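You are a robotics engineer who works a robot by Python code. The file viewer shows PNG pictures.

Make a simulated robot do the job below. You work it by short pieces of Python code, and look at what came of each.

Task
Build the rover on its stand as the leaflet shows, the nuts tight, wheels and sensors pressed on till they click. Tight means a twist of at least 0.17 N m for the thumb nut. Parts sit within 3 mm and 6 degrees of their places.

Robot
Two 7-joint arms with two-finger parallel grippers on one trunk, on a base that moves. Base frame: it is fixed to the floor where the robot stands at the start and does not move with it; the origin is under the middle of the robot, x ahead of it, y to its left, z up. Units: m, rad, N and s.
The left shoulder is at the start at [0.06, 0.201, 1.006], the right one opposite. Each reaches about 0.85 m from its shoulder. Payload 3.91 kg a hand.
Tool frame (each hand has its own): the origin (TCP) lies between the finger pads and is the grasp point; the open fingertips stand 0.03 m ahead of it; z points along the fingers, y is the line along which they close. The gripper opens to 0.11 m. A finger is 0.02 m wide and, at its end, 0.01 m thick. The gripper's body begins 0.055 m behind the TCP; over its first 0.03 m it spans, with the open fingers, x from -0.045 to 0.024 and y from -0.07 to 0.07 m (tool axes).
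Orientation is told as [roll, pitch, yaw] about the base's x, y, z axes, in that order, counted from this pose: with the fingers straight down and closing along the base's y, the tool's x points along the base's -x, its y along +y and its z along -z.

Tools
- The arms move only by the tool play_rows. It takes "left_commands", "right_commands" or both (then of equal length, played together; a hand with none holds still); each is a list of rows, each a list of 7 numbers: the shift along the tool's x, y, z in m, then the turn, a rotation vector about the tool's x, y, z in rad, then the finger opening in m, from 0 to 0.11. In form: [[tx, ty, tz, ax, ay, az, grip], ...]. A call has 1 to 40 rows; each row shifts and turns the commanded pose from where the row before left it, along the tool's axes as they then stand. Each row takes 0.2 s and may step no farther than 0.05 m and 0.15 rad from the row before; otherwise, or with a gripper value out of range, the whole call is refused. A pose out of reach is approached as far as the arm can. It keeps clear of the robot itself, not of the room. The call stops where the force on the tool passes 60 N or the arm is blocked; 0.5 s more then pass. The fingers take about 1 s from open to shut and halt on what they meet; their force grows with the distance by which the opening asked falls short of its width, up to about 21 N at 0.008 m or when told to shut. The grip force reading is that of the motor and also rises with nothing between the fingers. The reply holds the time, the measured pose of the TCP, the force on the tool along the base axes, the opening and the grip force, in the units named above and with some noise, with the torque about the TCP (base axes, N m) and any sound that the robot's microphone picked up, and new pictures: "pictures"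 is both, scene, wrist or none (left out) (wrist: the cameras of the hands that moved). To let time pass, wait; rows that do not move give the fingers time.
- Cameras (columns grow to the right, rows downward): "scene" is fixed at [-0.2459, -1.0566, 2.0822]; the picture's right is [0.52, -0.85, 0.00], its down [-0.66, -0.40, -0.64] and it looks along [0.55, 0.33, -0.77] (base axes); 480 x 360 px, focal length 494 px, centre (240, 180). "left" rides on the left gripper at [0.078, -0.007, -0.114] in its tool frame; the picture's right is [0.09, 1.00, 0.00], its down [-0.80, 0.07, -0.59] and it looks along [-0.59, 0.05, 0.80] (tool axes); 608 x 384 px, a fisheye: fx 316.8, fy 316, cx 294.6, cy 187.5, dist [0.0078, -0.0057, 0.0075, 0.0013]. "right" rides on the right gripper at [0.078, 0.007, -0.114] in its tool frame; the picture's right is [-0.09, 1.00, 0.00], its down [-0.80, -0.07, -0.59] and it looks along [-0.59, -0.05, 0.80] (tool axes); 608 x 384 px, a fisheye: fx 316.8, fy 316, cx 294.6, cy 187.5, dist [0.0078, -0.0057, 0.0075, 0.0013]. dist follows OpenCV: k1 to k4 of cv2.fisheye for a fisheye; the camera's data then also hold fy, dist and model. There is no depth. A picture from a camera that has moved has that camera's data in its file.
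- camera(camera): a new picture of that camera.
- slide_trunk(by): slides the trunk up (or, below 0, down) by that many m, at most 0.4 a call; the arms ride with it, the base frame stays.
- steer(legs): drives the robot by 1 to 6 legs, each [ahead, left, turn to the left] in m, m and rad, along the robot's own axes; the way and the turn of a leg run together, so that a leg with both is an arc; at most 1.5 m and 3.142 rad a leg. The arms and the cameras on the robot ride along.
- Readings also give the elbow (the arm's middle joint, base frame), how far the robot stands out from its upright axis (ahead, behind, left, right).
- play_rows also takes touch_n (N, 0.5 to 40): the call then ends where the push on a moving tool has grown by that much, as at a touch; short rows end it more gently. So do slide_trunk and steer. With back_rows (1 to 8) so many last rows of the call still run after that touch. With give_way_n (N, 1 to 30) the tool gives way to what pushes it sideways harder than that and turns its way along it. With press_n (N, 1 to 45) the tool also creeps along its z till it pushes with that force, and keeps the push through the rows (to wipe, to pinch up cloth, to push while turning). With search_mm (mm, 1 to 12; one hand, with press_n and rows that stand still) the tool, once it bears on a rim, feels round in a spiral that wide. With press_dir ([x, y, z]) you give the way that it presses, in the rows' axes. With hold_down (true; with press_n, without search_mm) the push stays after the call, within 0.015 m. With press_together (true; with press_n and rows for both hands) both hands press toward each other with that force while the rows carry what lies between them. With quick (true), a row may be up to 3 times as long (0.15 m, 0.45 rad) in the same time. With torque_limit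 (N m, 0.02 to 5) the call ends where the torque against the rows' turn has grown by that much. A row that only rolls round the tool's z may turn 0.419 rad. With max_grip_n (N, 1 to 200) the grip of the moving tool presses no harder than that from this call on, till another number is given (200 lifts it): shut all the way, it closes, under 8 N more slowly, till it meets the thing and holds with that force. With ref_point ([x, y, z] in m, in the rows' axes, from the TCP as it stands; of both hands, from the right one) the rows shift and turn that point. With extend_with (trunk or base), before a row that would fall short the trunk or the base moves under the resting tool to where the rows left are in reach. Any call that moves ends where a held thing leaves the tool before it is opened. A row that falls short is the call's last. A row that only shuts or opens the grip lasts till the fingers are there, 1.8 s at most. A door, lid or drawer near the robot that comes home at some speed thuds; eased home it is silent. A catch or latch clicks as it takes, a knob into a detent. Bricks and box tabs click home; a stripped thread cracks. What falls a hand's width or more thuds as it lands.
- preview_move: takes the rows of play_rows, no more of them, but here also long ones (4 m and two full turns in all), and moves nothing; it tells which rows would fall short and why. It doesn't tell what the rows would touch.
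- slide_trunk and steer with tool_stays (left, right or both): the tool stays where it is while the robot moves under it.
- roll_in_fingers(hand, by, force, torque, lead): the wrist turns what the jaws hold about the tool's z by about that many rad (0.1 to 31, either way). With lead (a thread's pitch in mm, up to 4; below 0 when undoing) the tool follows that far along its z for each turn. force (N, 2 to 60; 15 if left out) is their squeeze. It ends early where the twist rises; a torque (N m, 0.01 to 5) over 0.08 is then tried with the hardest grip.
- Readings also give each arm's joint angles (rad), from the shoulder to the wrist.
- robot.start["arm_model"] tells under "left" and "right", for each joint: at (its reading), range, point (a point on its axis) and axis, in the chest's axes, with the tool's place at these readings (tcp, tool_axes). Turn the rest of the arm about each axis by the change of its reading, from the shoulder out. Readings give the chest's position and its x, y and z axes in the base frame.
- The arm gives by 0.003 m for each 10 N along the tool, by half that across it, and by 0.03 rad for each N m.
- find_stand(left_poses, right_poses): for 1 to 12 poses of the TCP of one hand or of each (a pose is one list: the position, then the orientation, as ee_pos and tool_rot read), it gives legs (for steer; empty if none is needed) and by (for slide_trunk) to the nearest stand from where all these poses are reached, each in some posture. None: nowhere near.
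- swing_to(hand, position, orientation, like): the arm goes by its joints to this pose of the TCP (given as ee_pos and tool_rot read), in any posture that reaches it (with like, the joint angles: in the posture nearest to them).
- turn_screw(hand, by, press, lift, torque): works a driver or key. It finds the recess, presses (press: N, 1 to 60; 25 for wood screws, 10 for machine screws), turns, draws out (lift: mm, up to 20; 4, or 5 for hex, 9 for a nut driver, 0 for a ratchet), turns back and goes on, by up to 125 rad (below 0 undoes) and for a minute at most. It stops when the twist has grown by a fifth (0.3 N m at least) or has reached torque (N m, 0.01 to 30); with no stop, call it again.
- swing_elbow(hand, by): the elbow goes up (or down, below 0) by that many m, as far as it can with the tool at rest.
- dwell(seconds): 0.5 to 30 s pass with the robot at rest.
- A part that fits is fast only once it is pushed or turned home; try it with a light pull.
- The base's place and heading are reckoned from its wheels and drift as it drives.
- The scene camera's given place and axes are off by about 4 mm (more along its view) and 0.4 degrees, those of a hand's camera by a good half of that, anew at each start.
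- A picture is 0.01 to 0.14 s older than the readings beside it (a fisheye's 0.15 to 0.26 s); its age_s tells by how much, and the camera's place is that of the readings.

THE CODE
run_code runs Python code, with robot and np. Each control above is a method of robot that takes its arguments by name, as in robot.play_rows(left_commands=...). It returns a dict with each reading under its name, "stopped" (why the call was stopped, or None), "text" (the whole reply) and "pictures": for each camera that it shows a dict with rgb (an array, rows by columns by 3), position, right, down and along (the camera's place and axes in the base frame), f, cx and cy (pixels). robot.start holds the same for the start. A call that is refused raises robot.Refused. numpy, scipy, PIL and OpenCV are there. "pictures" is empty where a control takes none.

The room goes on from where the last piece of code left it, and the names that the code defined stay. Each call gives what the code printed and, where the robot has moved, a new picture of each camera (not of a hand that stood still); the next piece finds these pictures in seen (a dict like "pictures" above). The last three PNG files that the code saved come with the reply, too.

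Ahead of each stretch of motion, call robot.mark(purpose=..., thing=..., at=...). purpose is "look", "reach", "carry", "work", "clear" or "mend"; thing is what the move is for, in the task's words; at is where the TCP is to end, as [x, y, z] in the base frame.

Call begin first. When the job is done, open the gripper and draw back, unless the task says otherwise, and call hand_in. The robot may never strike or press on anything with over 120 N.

Request:
begin()

```text
The code runs in /workdir/runs/start0.
clock: 0.0
left_ee_pos: [0.4443, -0.0174, 1.0974]
left_tool_rot: [0.0, 0.001, 0.001]
left_wrist_force: [0.4, 0.3, 0.0]
left_moment: [0.02, 0.01, -0.06]
left_width: 0.1098
left_grip_force: 0.1
left_joint angles: [-0.675, 0.592, -0.002, 1.222, -0.271, 1.552, 0.71]
left_elbow: [0.2049, 0.1889, 1.3096]
right_ee_pos: [0.311, -0.3196, 1.1304]
right_tool_rot: [0.002, -0.001, 0.0]
right_wrist_force: [-0.7, -0.8, -1.2]
right_moment: [0.01, -0.01, -0.01]
right_width: 0.1102
right_grip_force: 0.1
right_joint angles: [-0.478, -0.202, -0.372, 1.696, -0.422, 1.667, 0.082]
right_elbow: [-0.0012, -0.342, 1.3055]
trunk travel left (down, up): [-0.45, 0.14]
robot x, y, heading: [0.0016, 0.0023, 0.001]
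stands out: [0.498, 0.287, 0.298, 0.411]
chest position: [0.0007, -0.001, 1.0065]
chest axes: [[1.0, 0.0, -0.0013], [0.0, 1.0, 0.0009], [0.0013, -0.0009, 1.0]]
at 0 s; pictures: scene, right, left
```

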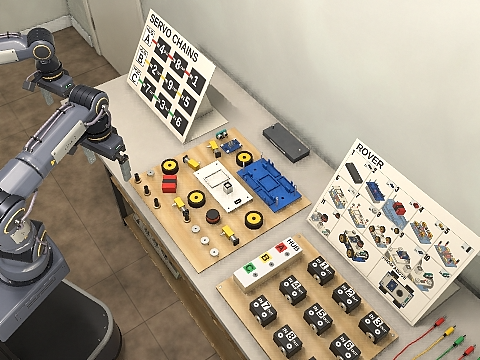

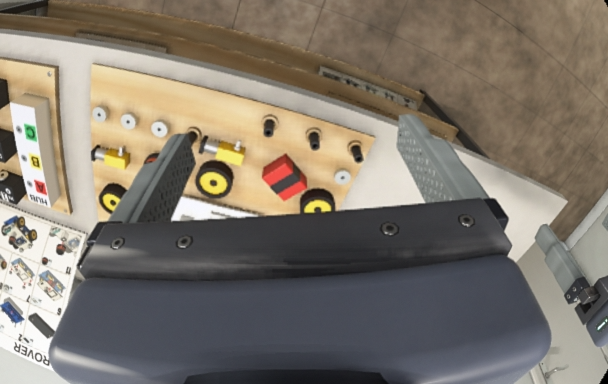

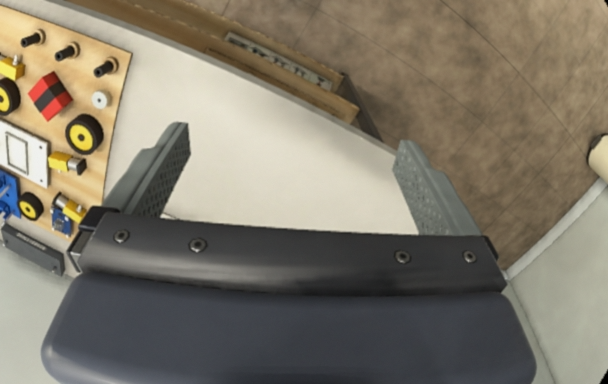

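```python
import numpy as np, cv2
from PIL import Image
print(robot.start.keys())
for k,v in robot.start['pictures'].items():
    print(k,{a:(b if a!='rgb' else b.shape) for a,b in v.items()})
print(robot.start['arm_model'])
def save(img,name,crop=None,s=1):
    if crop is not None:
        x0,y0,x1,y1=crop; img=img[y0:y1,x0:x1]
    im=Image.fromarray(np.ascontiguousarray(img))
    if s!=1: im=im.resize((int(im.width*s),int(im.height*s)),Image.BICUBIC)
    im.save(name)
sc=robot.start['pictures']['scene']['rgb']
save(sc,'a.png',(110,110,320,280),5)
save(sc,'b.png',(295,130,480,330),5)
save(robot.start['pictures']['right']['rgb'],'c.png',(0,40,420,384),2.5)
```

```text
dict_keys(['stopped', 'text', 'clock', 'left_ee_pos', 'left_tool_rot', 'left_wrist_force', 'left_moment', 'left_width', 'left_grip_force', 'left_joint angles', 'left_elbow', 'right_ee_pos', 'right_tool_rot', 'right_wrist_force', 'right_moment', 'right_width', 'right_grip_force', 'right_joint angles', 'right_elbow', 'trunk travel left (down, up)', 'robot x, y, heading', 'stands out', 'chest position', 'chest axes', 'pictures', 'arm_model'])
scene {'position': array([-0.2459, -1.0566,  2.0822]), 'right': array([ 0.52  , -0.8542,  0.    ]), 'down': array([-0.6562, -0.3995, -0.6402]), 'along': array([ 0.5468,  0.3329, -0.7682]), 'f': 494.5, 'cx': 240.0, 'cy': 180.0, 'age_s': 0.11, 'rgb': (360, 480, 3)}
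right {'position': array([ 0.2325, -0.3125,  1.2446]), 'right': array([0.0879, 0.9961, 0.001 ]), 'down': array([ 0.8013, -0.0714,  0.594 ]), 'along': array([ 0.5919, -0.0515, -0.8044]), 'f': 316.8, 'cx': 294.6, 'cy': 187.5, 'fy': 316.0, 'dist': array([ 0.0078, -0.0057,  0.0075,  0.0013]), 'model': 'fisheye', 'age_s': 0.216, 'rgb': (384, 608, 3)}
left {'position': array([ 0.3683, -0.0253,  1.2117]), 'right': array([-8.830e-02,  9.961e-01,  8.000e-04]), 'down': array([0.802 , 0.0707, 0.593 ]), 'along': array([ 0.5907,  0.053 , -0.8051]), 'f': 316.8, 'cx': 294.6, 'cy': 187.5, 'fy': 316.0, 'dist': array([ 0.0078, -0.0057,  0.0075,  0.0013]), 'model': 'fisheye', 'age_s': 0.218, 'rgb': (384, 608, 3)}
{'left': {'at': [-0.67527, 0.59254, -0.0014, 1.22191, -0.2707, 1.5509, 0.71017], 'range': [[-2.25147, 2.25147], [-1.46608, 2.05949], [-2.56563, 2.56563], [0.03491, 2.6529], [-2.86234, 2.86234], [-2.00713, 2.00713], [-3.00197, 3.00197]], 'point': [[0.0589, 0.147, -0.151], [0.0587, 0.2023, 0.0001], [0.1028, 0.1979, 0.0913], [0.2057, 0.1878, 0.3042], [0.2814, 0.1228, 0.3024], [0.4422, -0.0155, 0.2987], [0.4424, -0.0156, 0.2287]], 'axis': [[-0.0012, 0.3437, 0.9391], [0.6255, 0.7329, -0.2675], [-0.4347, 0.0427, -0.8996], [0.6247, 0.7338, -0.267], [-0.7582, 0.6518, 0.0174], [0.6519, 0.7583, 0.0004], [-0.0021, 0.0013, 1.0]], 'slides': [False, False, False, False, False, False, False], 'tcp': [0.4427, -0.0158, 0.0937], 'tool_axes': [[-1.0, -0.0001, -0.0021], [-0.0001, 1.0, -0.0013], [0.0021, -0.0013, -1.0]]}, 'right': {'at': [-0.47839, -0.20228, -0.37106, 1.69629, -0.42254, 1.66714, 0.08168], 'range': [[-2.25147, 2.25147], [-1.46608, 2.05949], [-2.56563, 2.56563], [0.03491, 2.6529], [-2.86234, 2.86234], [-2.00713, 2.00713], [-3.00197, 3.00197]], 'point': [[0.0589, -0.1455, -0.1508], [0.0587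, -0.2005, 0.0005], [0.0405, -0.2433, 0.0906], [-0.0019, -0.3432, 0.3008], [0.0971, -0.3351, 0.3106], [0.3075, -0.3179, 0.3314], [0.3077, -0.318, 0.2614]], 'axis': [[0.0012, 0.3421, -0.9397], [-0.4607, 0.8342, 0.3031], [-0.1795, -0.422, 0.8887], [-0.1142, 0.9061, 0.4073], [0.9919, 0.081, 0.0979], [-0.0813, 0.9967, -0.001], [0.0018, -0.0008, -1.0]], 'slides': [False, False, False, False, False, False, False], 'tcp': [0.3079, -0.3181, 0.1264], 'tool_axes': [[-1.0, 0.0003, -0.0018], [0.0003, 1.0, -0.0008], [0.0018, -0.0008, -1.0]]}}
at 0 s; pictures: a.png, b.png, c.png
```

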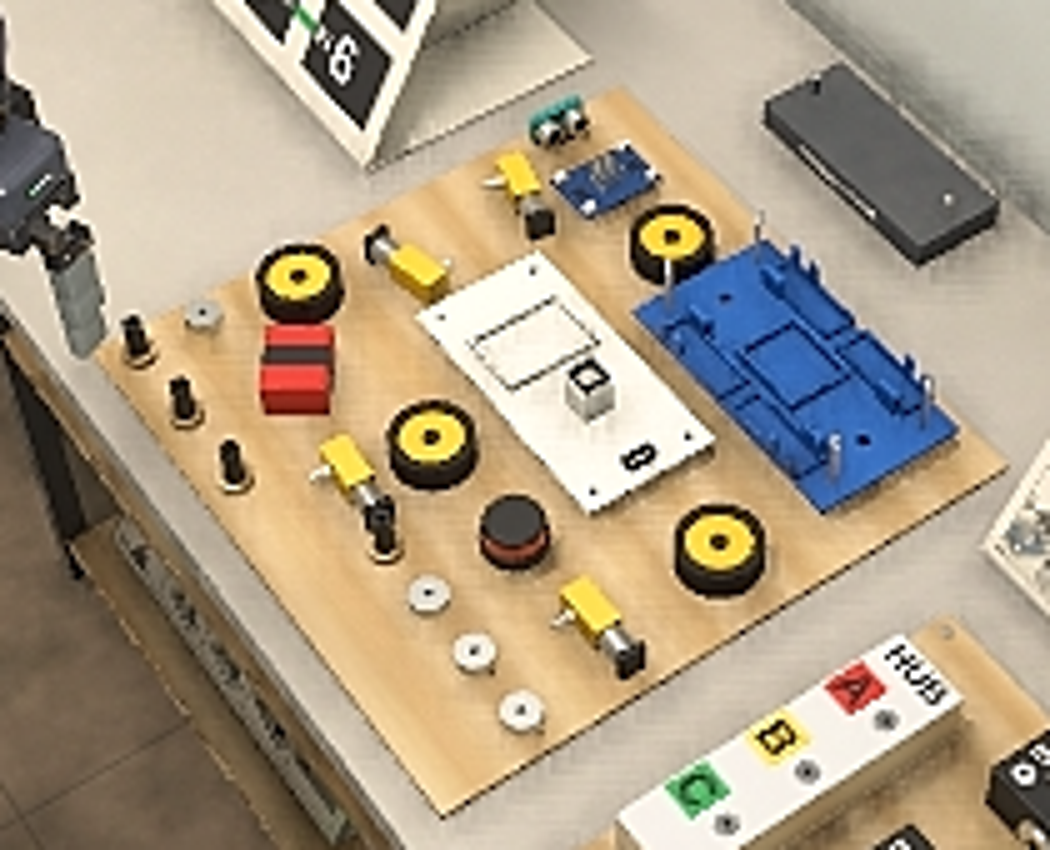

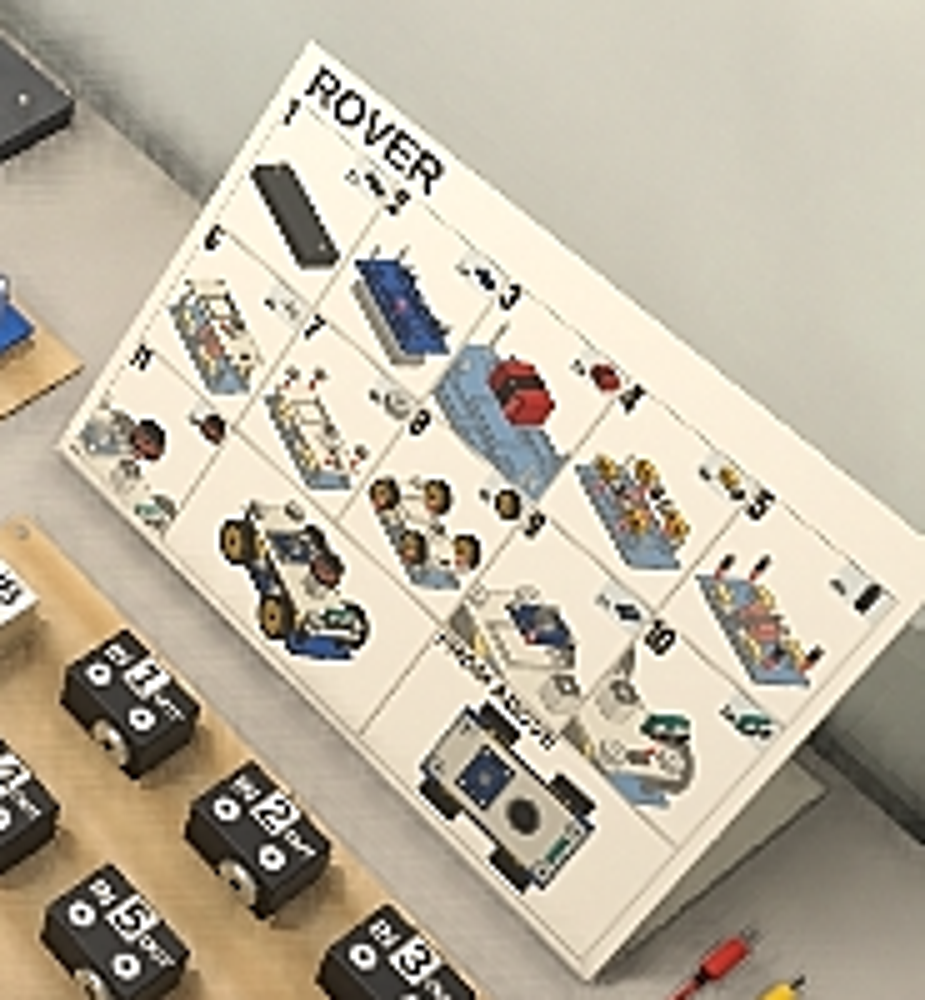

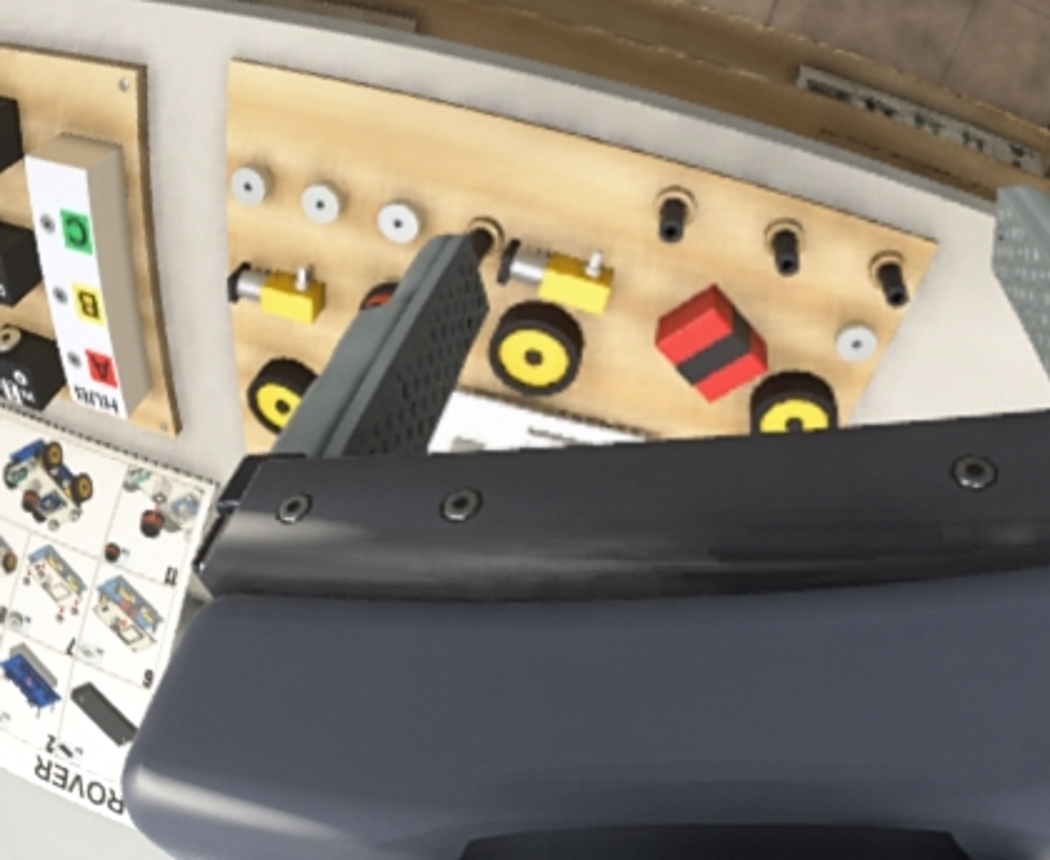

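```python
from scipy.spatial.transform import Rotation as Rot
def ray(cam,u,v):
    if cam.get('model')=='fisheye':
        x=(u-cam['cx'])/cam['f']; y=(v-cam['cy'])/cam['fy']
        td=np.hypot(x,y); k=cam['dist']; t=td
        for _ in range(10):
            t=td/(1+k[0]*t**2+k[1]*t**4+k[2]*t**6+k[3]*t**8)
        s=np.sin(t)/td if td>1e-9 else 1
        d=np.array([x*s,y*s,np.cos(t)])
    else:
        d=np.array([(u-cam['cx'])/cam['f'],(v-cam['cy'])/cam['f'],1.]); d/=np.linalg.norm(d)
    w=d[0]*cam['right']+d[1]*cam['down']+d[2]*cam['along']
    return w/np.linalg.norm(w)
def proj(cam,P):
    P=np.asarray(P,float); D=P-cam['position']
    x=D@cam['right']; y=D@cam['down']; z=D@cam['along']
    if cam.get('model')=='fisheye':
        r=np.hypot(x,y); t=np.arctan2(r,z); k=cam['dist']
        td=t*(1+k[0]*t**2+k[1]*t**4+k[2]*t**6+k[3]*t**8)
        s=td/np.maximum(r,1e-12)
        return np.stack([cam['cx']+cam['f']*x*s,cam['cy']+cam['fy']*y*s],-1)
    return np.stack([cam['cx']+cam['f']*x/z,cam['cy']+cam['f']*y/z],-1)
def onz(cam,u,v,z):
    d=ray(cam,u,v); return cam['position']+d*(z-cam['position'][2])/d[2]
def tri(obs):
    A=np.zeros((3,3)); b=np.zeros(3)
    for cam,u,v in obs:
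        d=ray(cam,u,v); M=np.eye(3)-np.outer(d,d); A+=M; b+=M@cam['position']
    P=np.linalg.solve(A,b)
    return P,[np.round(proj(c,P)-[u,v],1) for c,u,v in obs]
np.set_printoptions(precision=4,suppress=True,linewidth=160)
P0=robot.start['pictures']; S=P0['scene']; R0=P0['right']; L0=P0['left']
def z5(u,v,x0=110,y0=110,s=5): return (x0+(u+.5)/s-.5,y0+(v+.5)/s-.5)
pts={'board near right':(z5(445,812),z5(232,60,0,40,2.5)),
'board near left':(z5(100,350),z5(937,241,0,40,2.5)),
'nut a':(z5(521,711),z5(247,187,0,40,2.5)),
'nut b':(z5(474,652),z5(320,205,0,40,2.5)),
'nut c':(z5(428,593),z5(398,224,0,40,2.5)),
'nut d':(z5(202,314),z5(856,344,0,40,2.5)),
'wheel':(z5(431,437),z5(533,357,0,40,2.5)),
}
for k,(a,b) in pts.items(): print(k,tri([(S,*a),(R0,*b)]))
ims=[robot.camera(camera='scene')['pictures']['scene'] for _ in range(8)]
print(ims[0]['position'],ims[0]['age_s'])
avg=np.mean([i['rgb'].astype(float) for i in ims],0).astype(np.uint8)
save(avg,'a.png',None,2.5)
print(robot.camera(camera='scene')['text'])
```

```text
board near right (array([ 0.2814, -0.5995,  0.8535]), [array([-0.1,  0.1]), array([-0. ,  0.4])])
board near left (array([ 0.4436, -0.2169,  0.8513]), [array([-0.3,  0.5]), array([-0. ,  1.3])])
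nut a (array([ 0.3525, -0.6055,  0.8689]), [array([ 0.2, -0.3]), array([ 0. , -0.6])])
nut b (array([ 0.3721, -0.5602,  0.8685]), [array([ 0.2, -0.3]), array([-0. , -0.8])])
nut c (array([ 0.3912, -0.5143,  0.8695]), [array([ 0.1, -0.2]), array([-0. , -0.5])])
nut d (array([ 0.493 , -0.2669,  0.8721]), [array([ 0.1, -0.3]), array([-0.2, -0.7])])
wheel (array([ 0.4827, -0.4536,  0.8775]), [array([ 0. , -0.1]), array([-0. , -0.1])])
[-0.2459 -1.0566  2.0822] 0.11
taken
at 0 s; pictures: a.png
```

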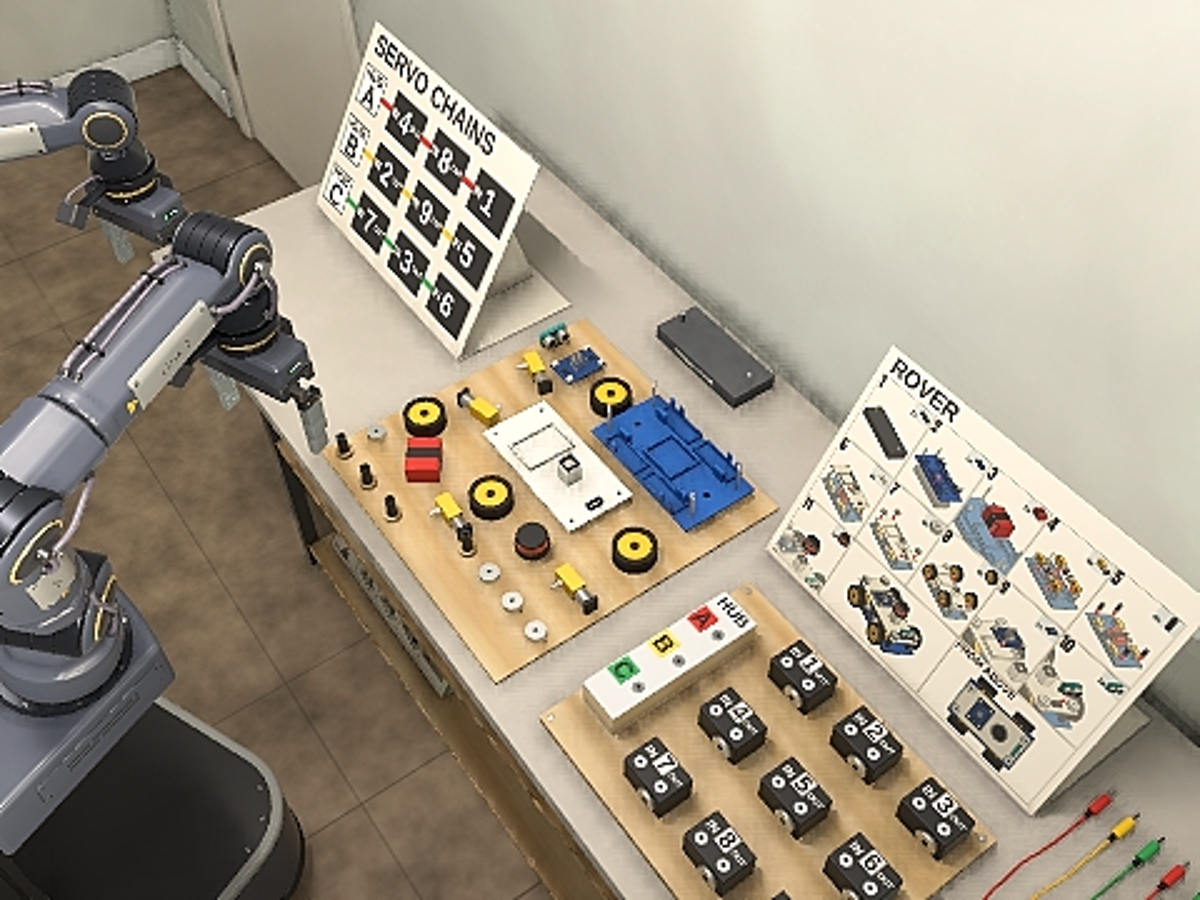

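```python
Savg=dict(S); Savg['rgb']=avg
def ortho(cam,origin,ex,ey,w,h,res):
    # image columns along ex, rows along ey, origin at the picture's centre
    origin=np.asarray(origin,float); ex=np.asarray(ex,float); ey=np.asarray(ey,float)
    a=(np.arange(w)-w/2)*res; b=(np.arange(h)-h/2)*res
    P=origin+a[None,:,None]*ex+b[:,None,None]*ey
    uv=proj(cam,P).astype(np.float32)
    return cv2.remap(cam['rgb'],uv[...,0],uv[...,1],cv2.INTER_CUBIC)
def z25(u,v): return z5(u,v,0,0,2.5)
for n,p,z in [('board nr',(497,683),.852),('board nl',(323,452),.852),('board fl',(585,320),.852),('board fr',(778,510),.852),
 ('table edge',(240,390),.85),('table edge2',(620,898),.85),('table corner',(150,260),.85),('table far',(770,355),.85),('table far2',(1195,790),.85),
 ('stand a',(657,322),.87),('stand b',(694,306),.87),('stand c',(774,373),.87),('stand d',(735,394),.87),
 ('leaflet bl',(766,548),.85),('leaflet br',(1030,814),.85),('servo card bl',(317,204),.85),('servo card br',(457,358),.85)]:
    print(n,onz(S,*z25(*p),z))
o=ortho(Savg,[0.55,-0.55,0.852],[0,-1,0],[-1,0,0],1300,1000,0.001)
for x in np.arange(0.1,1.05,0.1):
    r=int(500-(x-0.55)*1000); cv2.line(o,(0,r),(1300,r),(255,0,255),1); cv2.putText(o,'%.1f'%x,(2,r-2),0,0.5,(255,0,255),1)
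for y in np.arange(-1.2,0.11,0.1):
    c=int(650-(y+0.55)*1000); cv2.line(o,(c,0),(c,1000),(255,0,255),1); cv2.putText(o,'%.1f'%y,(c+2,12),0,0.5,(255,0,255),1)
save(o,'a.png')
save(L0['rgb'],'b.png',(0,0,200,300),4)
```

```text
board nr [ 0.2801 -0.6003  0.852 ]
board nl [ 0.441  -0.2175  0.852 ]
board fl [ 0.8246 -0.3786  0.852 ]
board fr [ 0.6625 -0.762   0.852 ]
table edge [ 0.4688 -0.0501  0.85  ]
table edge2 [ 0.1454 -0.8408  0.85  ]
table corner [0.598  0.2429 0.85  ]
table far [ 0.9009 -0.6332  0.85  ]
table far2 [ 0.5592 -1.3012  0.85  ]
stand a [ 0.8579 -0.4766  0.87  ]
stand b [ 0.9132 -0.5054  0.87  ]
stand c [ 0.8547 -0.6597  0.87  ]
stand d [ 0.7933 -0.6325  0.87  ]
leaflet bl [ 0.6041 -0.7747  0.85  ]
leaflet br [ 0.4429 -1.1611  0.85  ]
servo card bl [0.8285 0.1146 0.85  ]
servo card br [ 0.6704 -0.2658  0.85  ]
at 0 s; pictures: a.png, b.png
```

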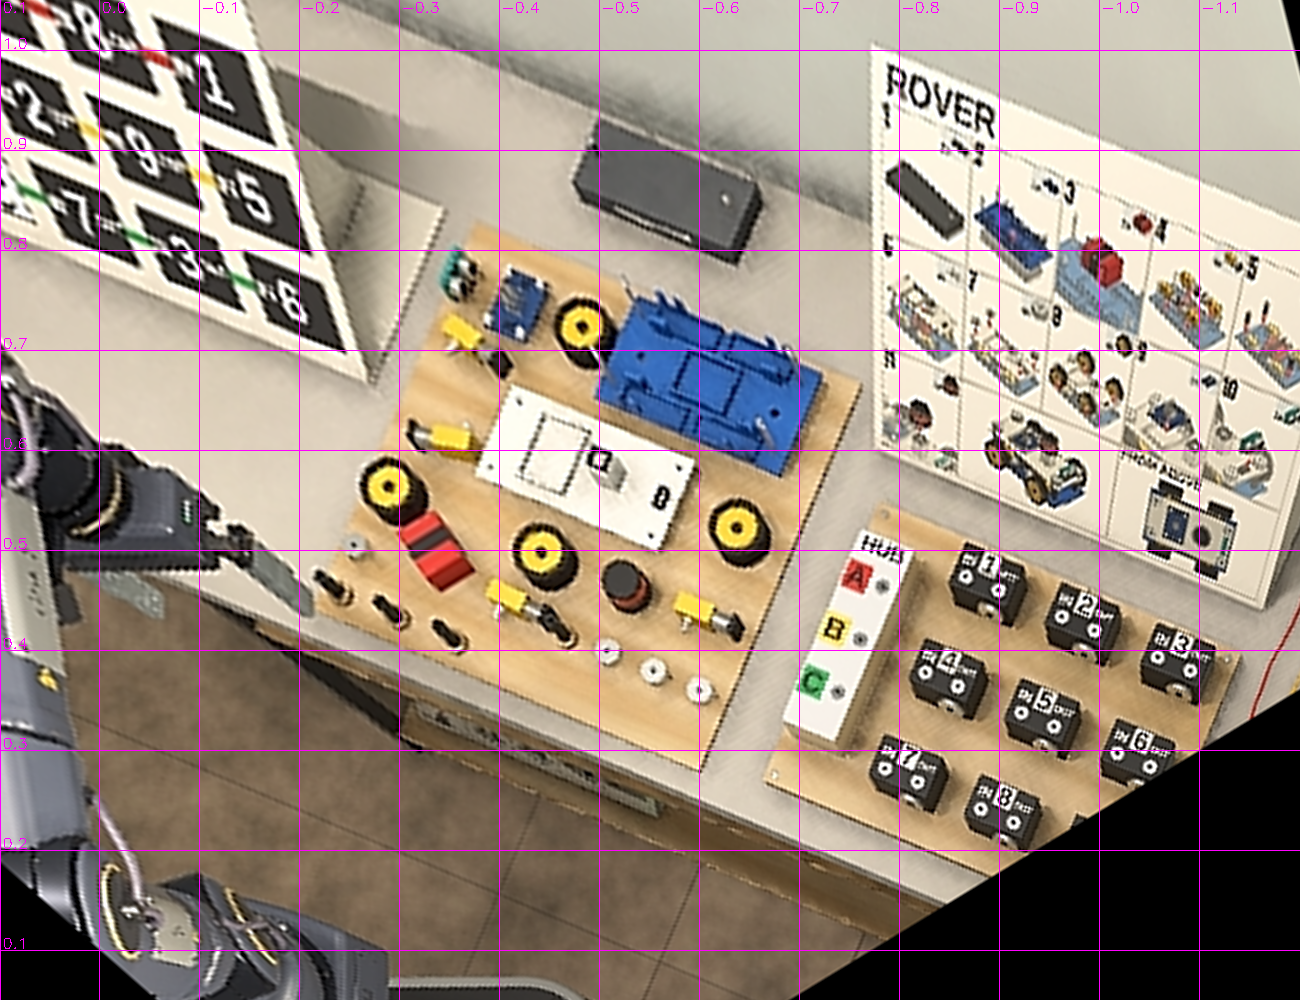

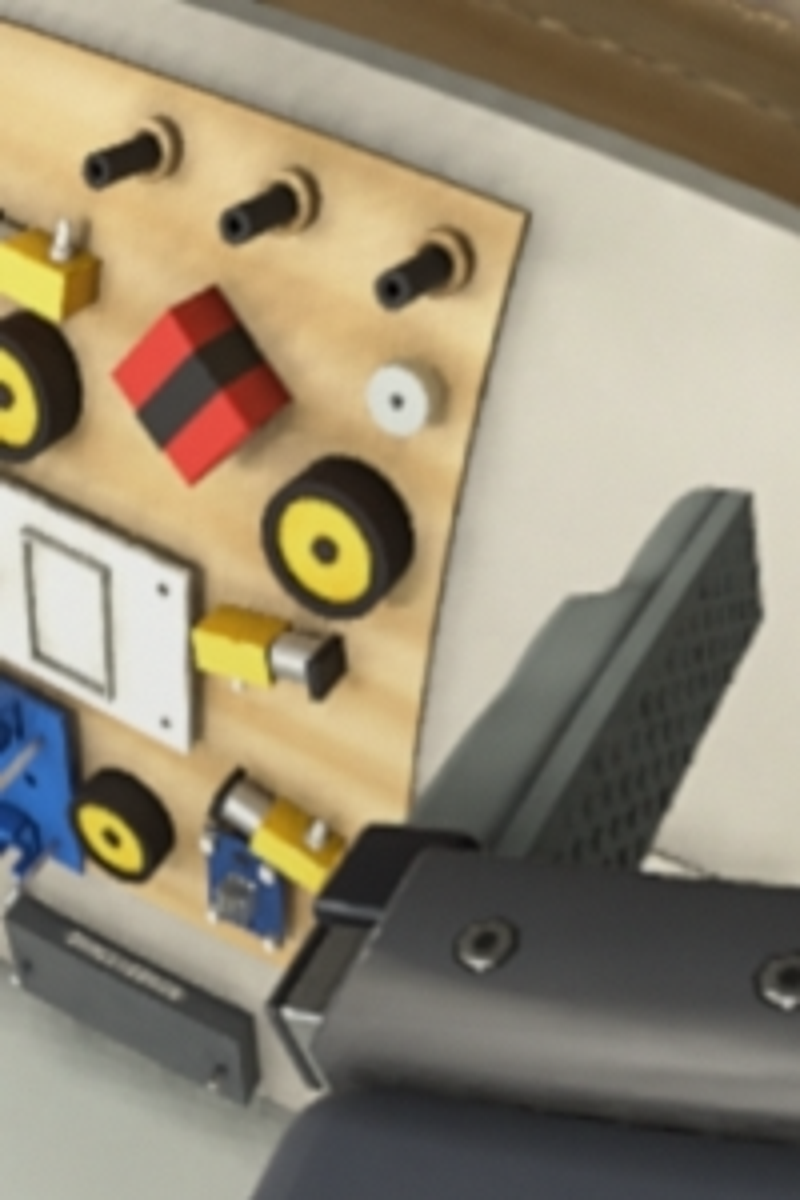

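```python
def avgpic(name,n=6):
    ims=[robot.camera(camera=name)['pictures'][name] for _ in range(n)]
    c=dict(ims[-1]); c['rgb']=np.clip(np.mean([i['rgb'].astype(float) for i in ims],0)+.5,0,255).astype(np.uint8)
    for k in ('position','right','down','along'): c[k]=np.mean([i[k] for i in ims],0)
    return c
La=avgpic('left'); Ra=avgpic('right')
save(La['rgb'],'a.png',(0,140,110,300),8)
save(Savg['rgb'],'b.png',(225,115,325,220),10)
save(Ra['rgb'][::-1,::-1],'c.png',(500,0,608,190),7)
```

```text
at 0 s; pictures: a.png, b.png, c.png
```

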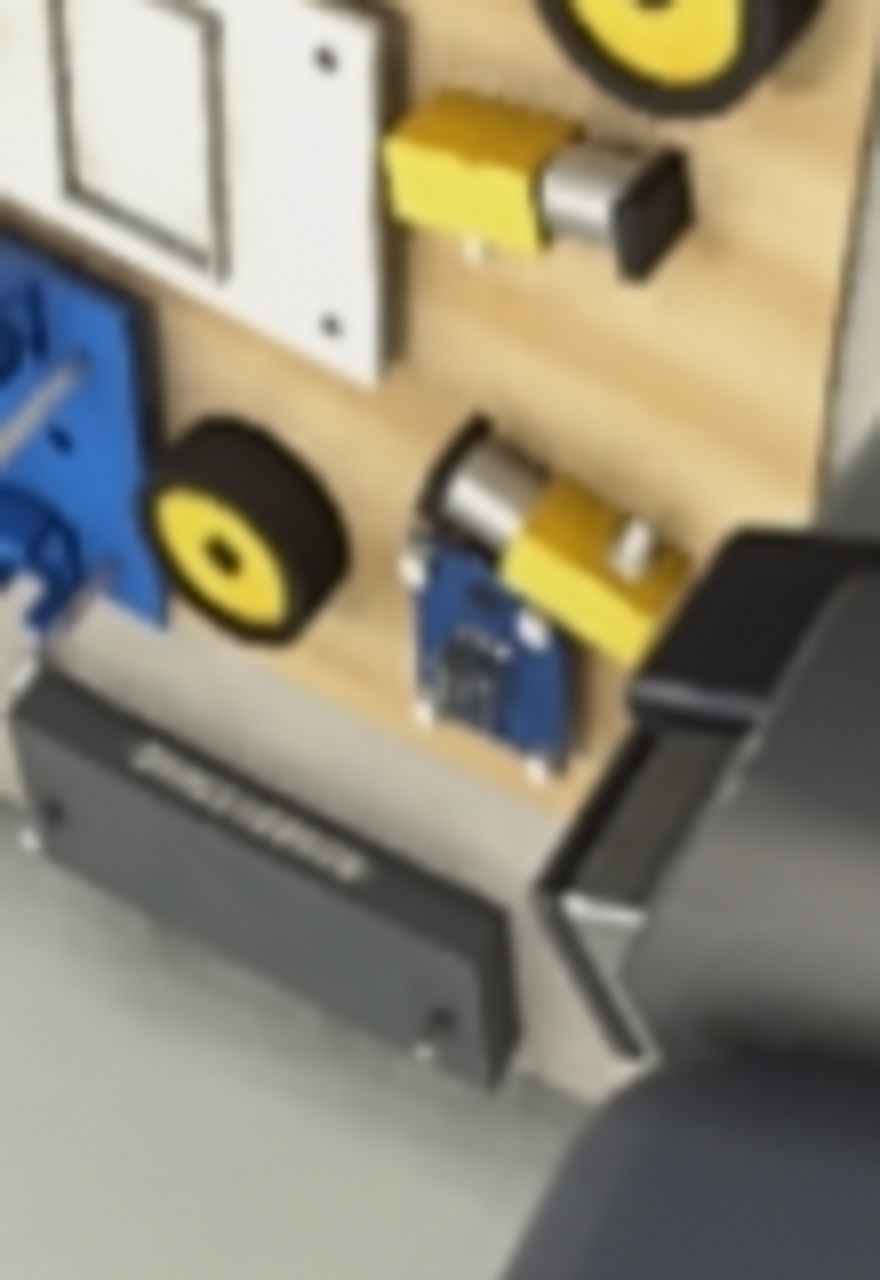

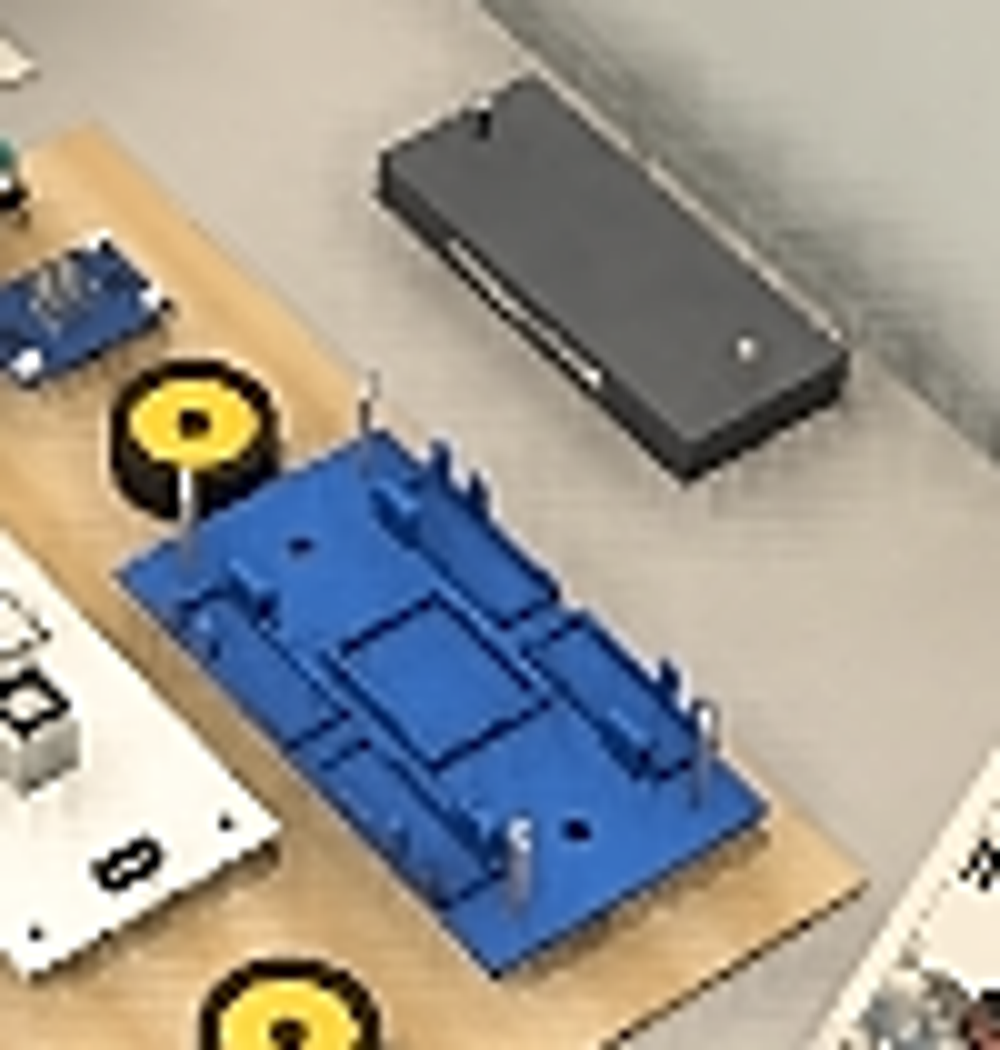

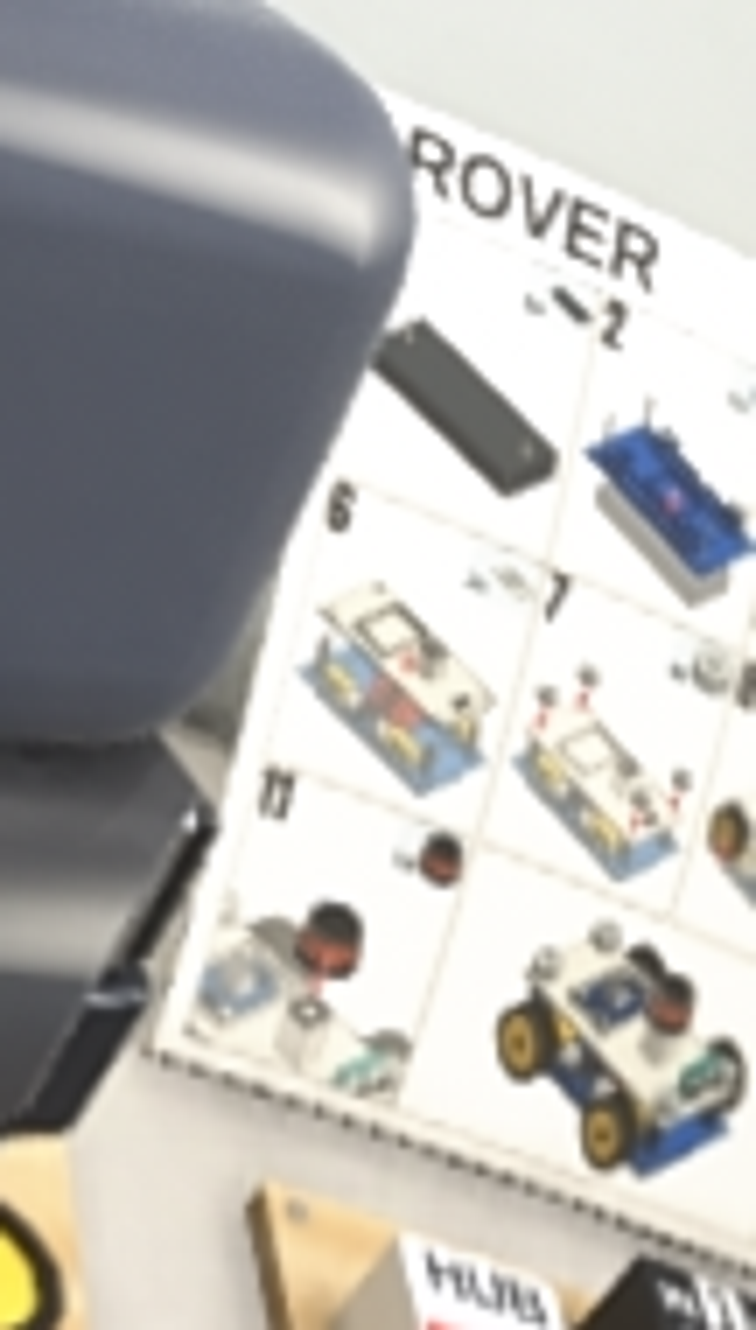

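```python
def zs(u,v): return z5(u,v,225,115,10)
def zl(u,v): return z5(u,v,0,140,8)
for k,(a,b) in {'stand top near-left':((381,152),(478,962)),'stand top far-left':((532,72),(495,1090)),'stand near-right':((686,448),(12,722)),
 'peg L tip':((481,100),(425,1050)),'peg R tip':((746,348),(28,838)),'peg L base':((483,130),(440,1020)),
 'chassis near-left':((115,575),(130,310)),'chassis far-left':((380,428),(163,630)),'hole L':((301,545),(62,438)),'wheel':((194,422),(221,553))}.items():
    P,e=tri([(S,*zs(*a)),(La,*zl(*b))]); print(k,P,e)
AM=robot.start['arm_model']
def fk(hand,q,full=False):
    m=AM[hand]; R=np.eye(3); t=np.zeros(3); pts=[]; axs=[]
    for i in range(7):
        p=np.array(m['point'][i]); a=np.array(m['axis'][i]); a=a/np.linalg.norm(a)
        pts.append(R@p+t); axs.append(R@a)
        Ri=Rot.from_rotvec(a*(q[i]-m['at'][i])).as_matrix()
        t=t+R@(p-Ri@p); R=R@Ri
    P=R@np.array(m['tcp'])+t; T=R@np.array(m['tool_axes']).T
    return (P,T,np.array(pts),np.array(axs)) if full else (P,T)
P,T,pts,axs=fk('right',AM['right']['at'],True)
print(np.linalg.norm(pts[3]-pts[1]),np.linalg.norm(pts[5]-pts[3]),np.linalg.norm(P-pts[5]))
for z in (0.85,0.87,0.9):
  print(robot.find_stand(right_poses=[[0.855,-0.568,z+0.05,0,0,-0.4]]))
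print(robot.find_stand(left_poses=[[0.855,-0.568,0.92,0,0,-0.4]]))
```

```text
stand top near-left [ 0.8498 -0.4817  0.8733] [array([-0., -0.]), array([-0., -0.])]
stand top far-left [ 0.9116 -0.5077  0.8736] [array([-0. ,  0.1]), array([0. , 0.1])]
stand near-right [ 0.7855 -0.6351  0.8727] [array([ 0.2, -0.8]), array([-0.1, -1.2])]
peg L tip [ 0.8756 -0.5062  0.8887] [array([-0. ,  0.1]), array([0. , 0.2])]
peg R tip [ 0.8191 -0.6379  0.8886] [array([ 0. , -0.1]), array([-0. , -0.2])]
peg L base [ 0.8756 -0.5079  0.8766] [array([ 0. , -0.2]), array([-0. , -0.3])]
chassis near-left [ 0.6438 -0.5005  0.8656] [array([ 0.2, -0.4]), array([ 0. , -0.8])]
chassis far-left [ 0.7422 -0.5433  0.8692] [array([ 0.1, -0.5]), array([-0. , -0.8])]
hole L [ 0.6831 -0.5472  0.8689] [array([ 0.1, -0.2]), array([-0. , -0.4])]
wheel [ 0.7054 -0.493   0.8766] [array([ 0.1, -0.2]), array([-0. , -0.4])]
0.3379581926806924 0.3119371891903881 0.20500048780429764
{'stopped': None, 'text': 'legs: [[0.15, -0.225, 0.0], [0.0, 0.0, 1.047]]\nby: -0.1', 'legs': [[0.15, -0.225, 0.0], [0.0, 0.0, 1.047]], 'by': -0.1, 'pictures': {}}
{'stopped': None, 'text': 'legs: [[0.075, -0.3, 0.0], [0.0, 0.0, 1.047]]\nby: 0.1', 'legs': [[0.075, -0.3, 0.0], [0.0, 0.0, 1.047]], 'by': 0.1, 'pictures': {}}
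{'stopped': None, 'text': 'legs: None\nby: None', 'legs': None, 'by': None, 'pictures': {}}
{'stopped': None, 'text': 'legs: None\nby: None', 'legs': None, 'by': None, 'pictures': {}}
at 0 s; pictures: scene
```

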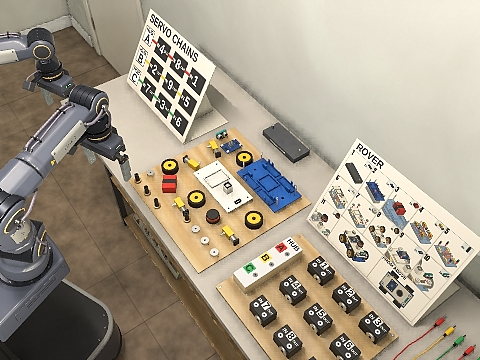

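```python
TH=np.radians(-22.8); Uv=np.array([np.cos(TH),np.sin(TH),0]); Vv=np.array([-np.sin(TH),np.cos(TH),0]); Zv=np.array([0,0,1.])
def uvz(P): P=np.asarray(P); return np.array([P@Uv,P@Vv,P[2]])
def W(u,v,z): return u*Uv+v*Vv+z*Zv
for n,p,z in [('far edge',zs(480,0),.849),('far edge',zs(1000,465),.849),('far edge',z25(1195,790),.849),('far edge',z25(545,165),.849),
  ('baseboard',z25(248,138),0),('baseboard',z25(178,65),0),('door',z25(310,190),0),('table left end',z25(240,218),.849),('table left end',z25(310,188),.849),('corner',z25(150,260),.849)]:
    print(n,uvz(onz(S,*p,z)))
for n,p in [('base front',(272,815)),('base front2',(262,770)),('base left',(165,700)),('base r',(270,860))]:
    for z in (0.2,0.3,0.35): print(n,z,onz(S,*z25(*p),z))
save(Savg['rgb'],'a.png',(0,220,200,360),6)
save(Savg['rgb'],'b.png',(40,0,330,170),4)
```

```text
far edge [ 1.0633 -0.0542  0.849 ]
far edge [ 1.0631 -0.3356  0.849 ]
far edge [ 1.0204 -0.9827  0.849 ]
far edge [1.0627 0.3008 0.849 ]
baseboard [1.0679 1.8277 0.    ]
baseboard [1.056  2.2765 0.    ]
door [1.1016 1.5217 0.    ]
table left end [0.608  0.4672 0.849 ]
table left end [0.7293 0.4697 0.849 ]
corner [0.4573 0.4569 0.849 ]
base front 0.2 [ 0.1774 -0.1865  0.2   ]
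base front 0.3 [ 0.1549 -0.2327  0.3   ]
base front 0.35 [ 0.1436 -0.2558  0.35  ]
base front2 0.2 [ 0.2276 -0.1215  0.2   ]
base front2 0.3 [ 0.2025 -0.1712  0.3   ]
base front2 0.35 [ 0.1899 -0.196   0.35  ]
base left 0.2 [0.2391 0.1043 0.2   ]
base left 0.3 [0.2133 0.0427 0.3   ]
base left 0.35 [0.2005 0.0118 0.35  ]
base r 0.2 [ 0.1198 -0.2324  0.2   ]
base r 0.3 [ 0.1004 -0.2762  0.3   ]
base r 0.35 [ 0.0907 -0.2981  0.35  ]
at 0 s; pictures: a.png, b.png
```

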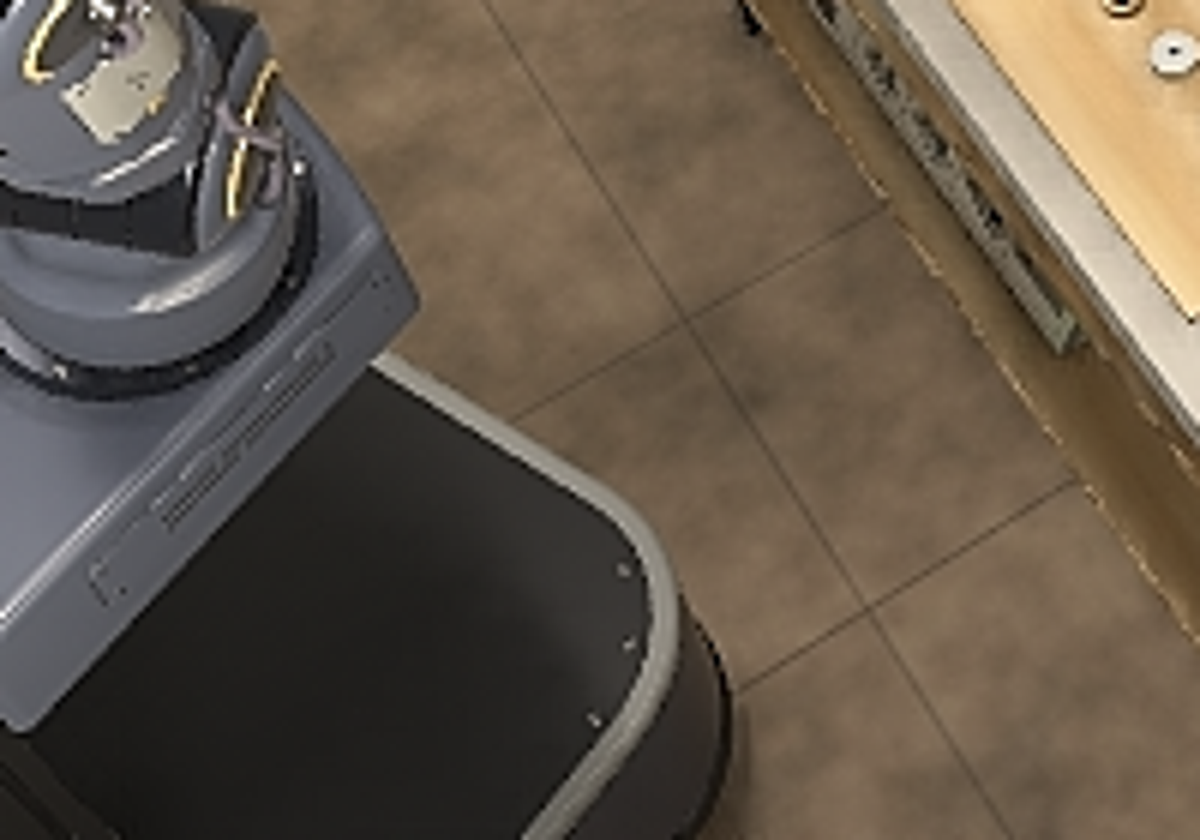

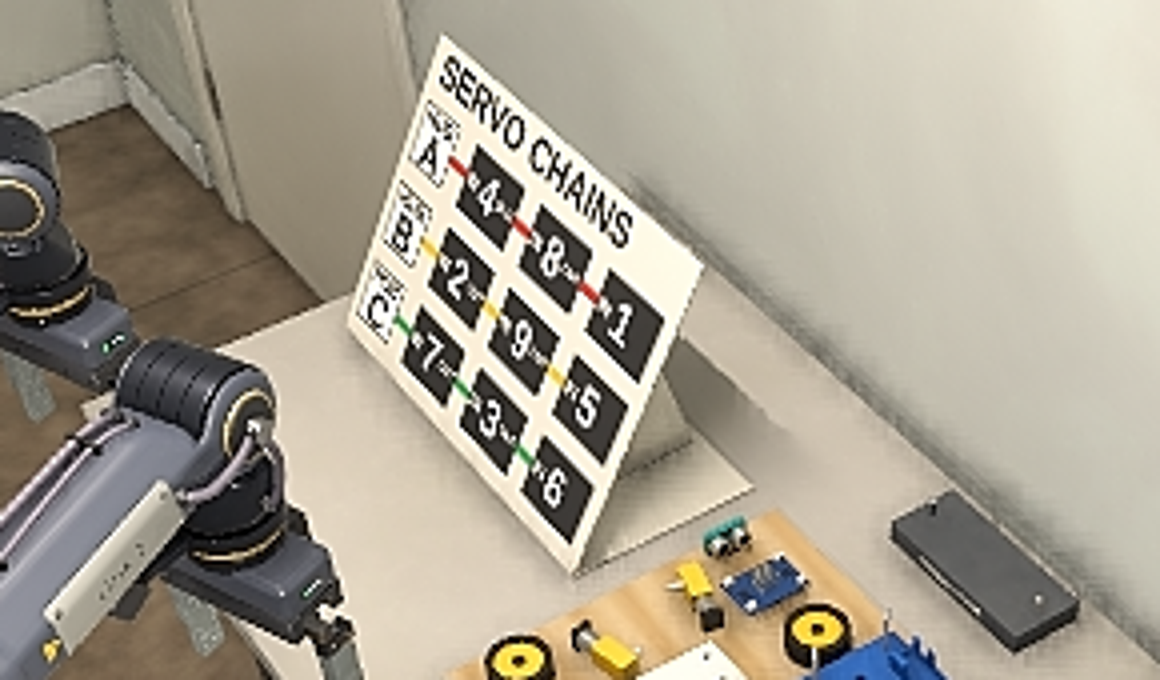

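```python
def pose(u,v,z,yaw=0,pitch=0,roll=0):
    # orientation in table axes -> list as read
    R=Rot.from_euler('z',TH)*Rot.from_euler('xyz',[roll,pitch,yaw])
    return list(W(u,v,z))+list(R.as_euler('xyz'))
def fs(**k):
    r=robot.find_stand(**k)
    if r['legs'] is None: return None
    x=y=h=0
    for a,l,t in r['legs']:
        x+=a*np.cos(h)-l*np.sin(h); y+=a*np.sin(h)+l*np.cos(h); h+=t
    return uvz([x,y,0])[:2],round(np.degrees(h-TH)),r['by'],r['legs']
for u in (0.8,0.85,0.9,0.95,1.0,1.03,1.06):
    print(u,'R',fs(right_poses=[pose(u,-0.2,0.89,np.pi/2)]),'| L',fs(left_poses=[pose(u,-0.2,0.89,np.pi/2)]))
def z6(u,v): return z5(u,v,0,220,6)
for z in (0.15,0.2,0.25,0.3):
    print(z,[onz(S,*z6(*p),z)[:2] for p in [(385,355),(610,497),(680,620),(650,715),(545,835)]])
for z in (0.1,0.15,0.2,0.25,0.3): print('shelf',z,uvz(onz(S,*z6(890,200),z)),uvz(onz(S,*z6(1195,640),z)))
print('leg foot',uvz(onz(S,*z6(755,35),0)))
```

```text
0.8 R (array([ 0.1673, -0.011 ]), 23, 0.0, [[0.15, -0.075, 0.0]]) | L (array([ 0.2145, -0.3166]), -7, 0.0, [[0.075, -0.375, 0.0], [0.0, 0.0, -0.524]])
0.85 R (array([ 0.1964, -0.0802]), 23, 0.1, [[0.15, -0.15, 0.0]]) | L (array([ 0.2435, -0.3858]), -7, 0.1, [[0.075, -0.45, 0.0], [0.0, 0.0, -0.524]])
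0.9 R (array([ 0.2255, -0.1493]), 53, -0.1, [[0.15, -0.225, 0.0], [0.0, 0.0, 0.524]]) | L (array([ 0.2255, -0.1493]), -67, -0.1, [[0.15, -0.225, 0.0], [0.0, 0.0, -1.571]])
0.95 R (array([ 0.2255, -0.1493]), 53, -0.1, [[0.15, -0.225, 0.0], [0.0, 0.0, 0.524]]) | L (array([ 0.2255, -0.1493]), -67, -0.1, [[0.15, -0.225, 0.0], [0.0, 0.0, -1.571]])
1.0 R (array([ 0.2255, -0.1493]), 53, -0.1, [[0.15, -0.225, 0.0], [0.0, 0.0, 0.524]]) | L (array([ 0.2255, -0.1493]), -67, -0.1, [[0.15, -0.225, 0.0], [0.0, 0.0, -1.571]])
1.03 R None | L None
1.06 R None | L None
0.15 [array([0.251 , 0.1457]), array([ 0.2513, -0.069 ]), array([ 0.2072, -0.1709]), array([ 0.1455, -0.1978]), array([ 0.0485, -0.1928])]
0.2 [array([0.2381, 0.1146]), array([ 0.2384, -0.0945]), array([ 0.1954, -0.1938]), array([ 0.1354, -0.22  ]), array([ 0.0409, -0.2152])]
0.25 [array([0.2253, 0.0835]), array([ 0.2255, -0.1201]), array([ 0.1837, -0.2167]), array([ 0.1252, -0.2422]), array([ 0.0333, -0.2375])]
0.3 [array([0.2124, 0.0524]), array([ 0.2127, -0.1456]), array([ 0.172 , -0.2396]), array([ 0.1151, -0.2644]), array([ 0.0256, -0.2599])]
shelf 0.1 [0.5454 0.1626 0.1   ] [ 0.5437 -0.2754  0.1   ]
shelf 0.15 [0.5362 0.1315 0.15  ] [ 0.5346 -0.2954  0.15  ]
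shelf 0.2 [0.5271 0.1004 0.2   ] [ 0.5255 -0.3154  0.2   ]
shelf 0.25 [0.5179 0.0694 0.25  ] [ 0.5164 -0.3355  0.25  ]
shelf 0.3 [0.5088 0.0383 0.3   ] [ 0.5073 -0.3555  0.3   ]
leg foot [0.5502 0.4347 0.    ]
at 0 s; pictures: scene
```

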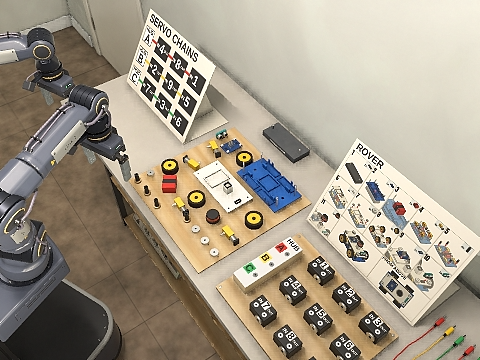

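```python
def card(bl,br,tl):
    BL=onz(S,*z25(*bl),.85); BR=onz(S,*z25(*br),.85); e=(BR-BL)/np.linalg.norm(BR-BL)
    d=ray(S,*z25(*tl)); s=((BL-S['position'])@e)/(d@e); TL=S['position']+s*d
    return BL,BR,TL
BL,BR,TL=card((766,548),(1030,814),(893,345)); print(uvz(BL),uvz(BR),uvz(TL),np.linalg.norm(TL-BL))
# using V = const for the side edge is ill-conditioned, so also try fixed heights
for h in (1.05,1.08,1.1,1.13): 
    p=onz(S,*z25(893,345),h); print(h,uvz(p),np.linalg.norm(p-BL))
a,b,c=card((317,204),(457,358),(377,20)); print(uvz(a),uvz(b),uvz(c),np.linalg.norm(c-a))
F0=np.diag([-1.,1,-1])
def Rtool(rpy): return Rot.from_euler('xyz',rpy).as_matrix()@F0
def rpy_of(T): return Rot.from_matrix(T@F0).as_euler('xyz')
from scipy.optimize import least_squares
def ik(hand,P,T,q0,w=0.02):
    rg=np.array(AM[hand]['range']); lo=rg[:,0]+0.05; hi=rg[:,1]-0.05
    q0=np.clip(q0,lo+1e-3,hi-1e-3)
    def f(q):
        p,t=fk(hand,q); return np.r_[(p-P)*5,Rot.from_matrix(t@T.T).as_rotvec(),w*0.1*(q-q0)]
    r=least_squares(f,q0,bounds=(lo,hi),max_nfev=60)
    p,t=fk(hand,r.x); return r.x,np.linalg.norm(p-P),np.linalg.norm(Rot.from_matrix(t@T.T).as_rotvec())
print(robot.start['text'][:100])
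```

```text
[ 0.8571 -0.48    0.85  ] [ 0.8582 -0.8987  0.85  ] [ 1.0059 -0.4796  1.1118] 0.30108955918351743
1.05 [ 1.0583 -0.4421  1.05  ] 0.28618889419668914
1.08 [ 1.0328 -0.4603  1.08  ] 0.29011036021289066
1.1 [ 1.0159 -0.4725  1.1   ] 0.29624205636548495
1.13 [ 0.9904 -0.4907  1.13  ] 0.31029892456906116
[0.7194 0.4267 0.85  ] [0.7211 0.0148 0.85  ] [0.8677 0.4273 1.113 ] 0.3019053013950535
clock: 0.0
left_ee_pos: [0.4443, -0.0174, 1.0974]
left_tool_rot: [0.0, 0.001, 0.001]
left_wrist_forc
at 0 s; pictures: none, as the robot has not moved
```

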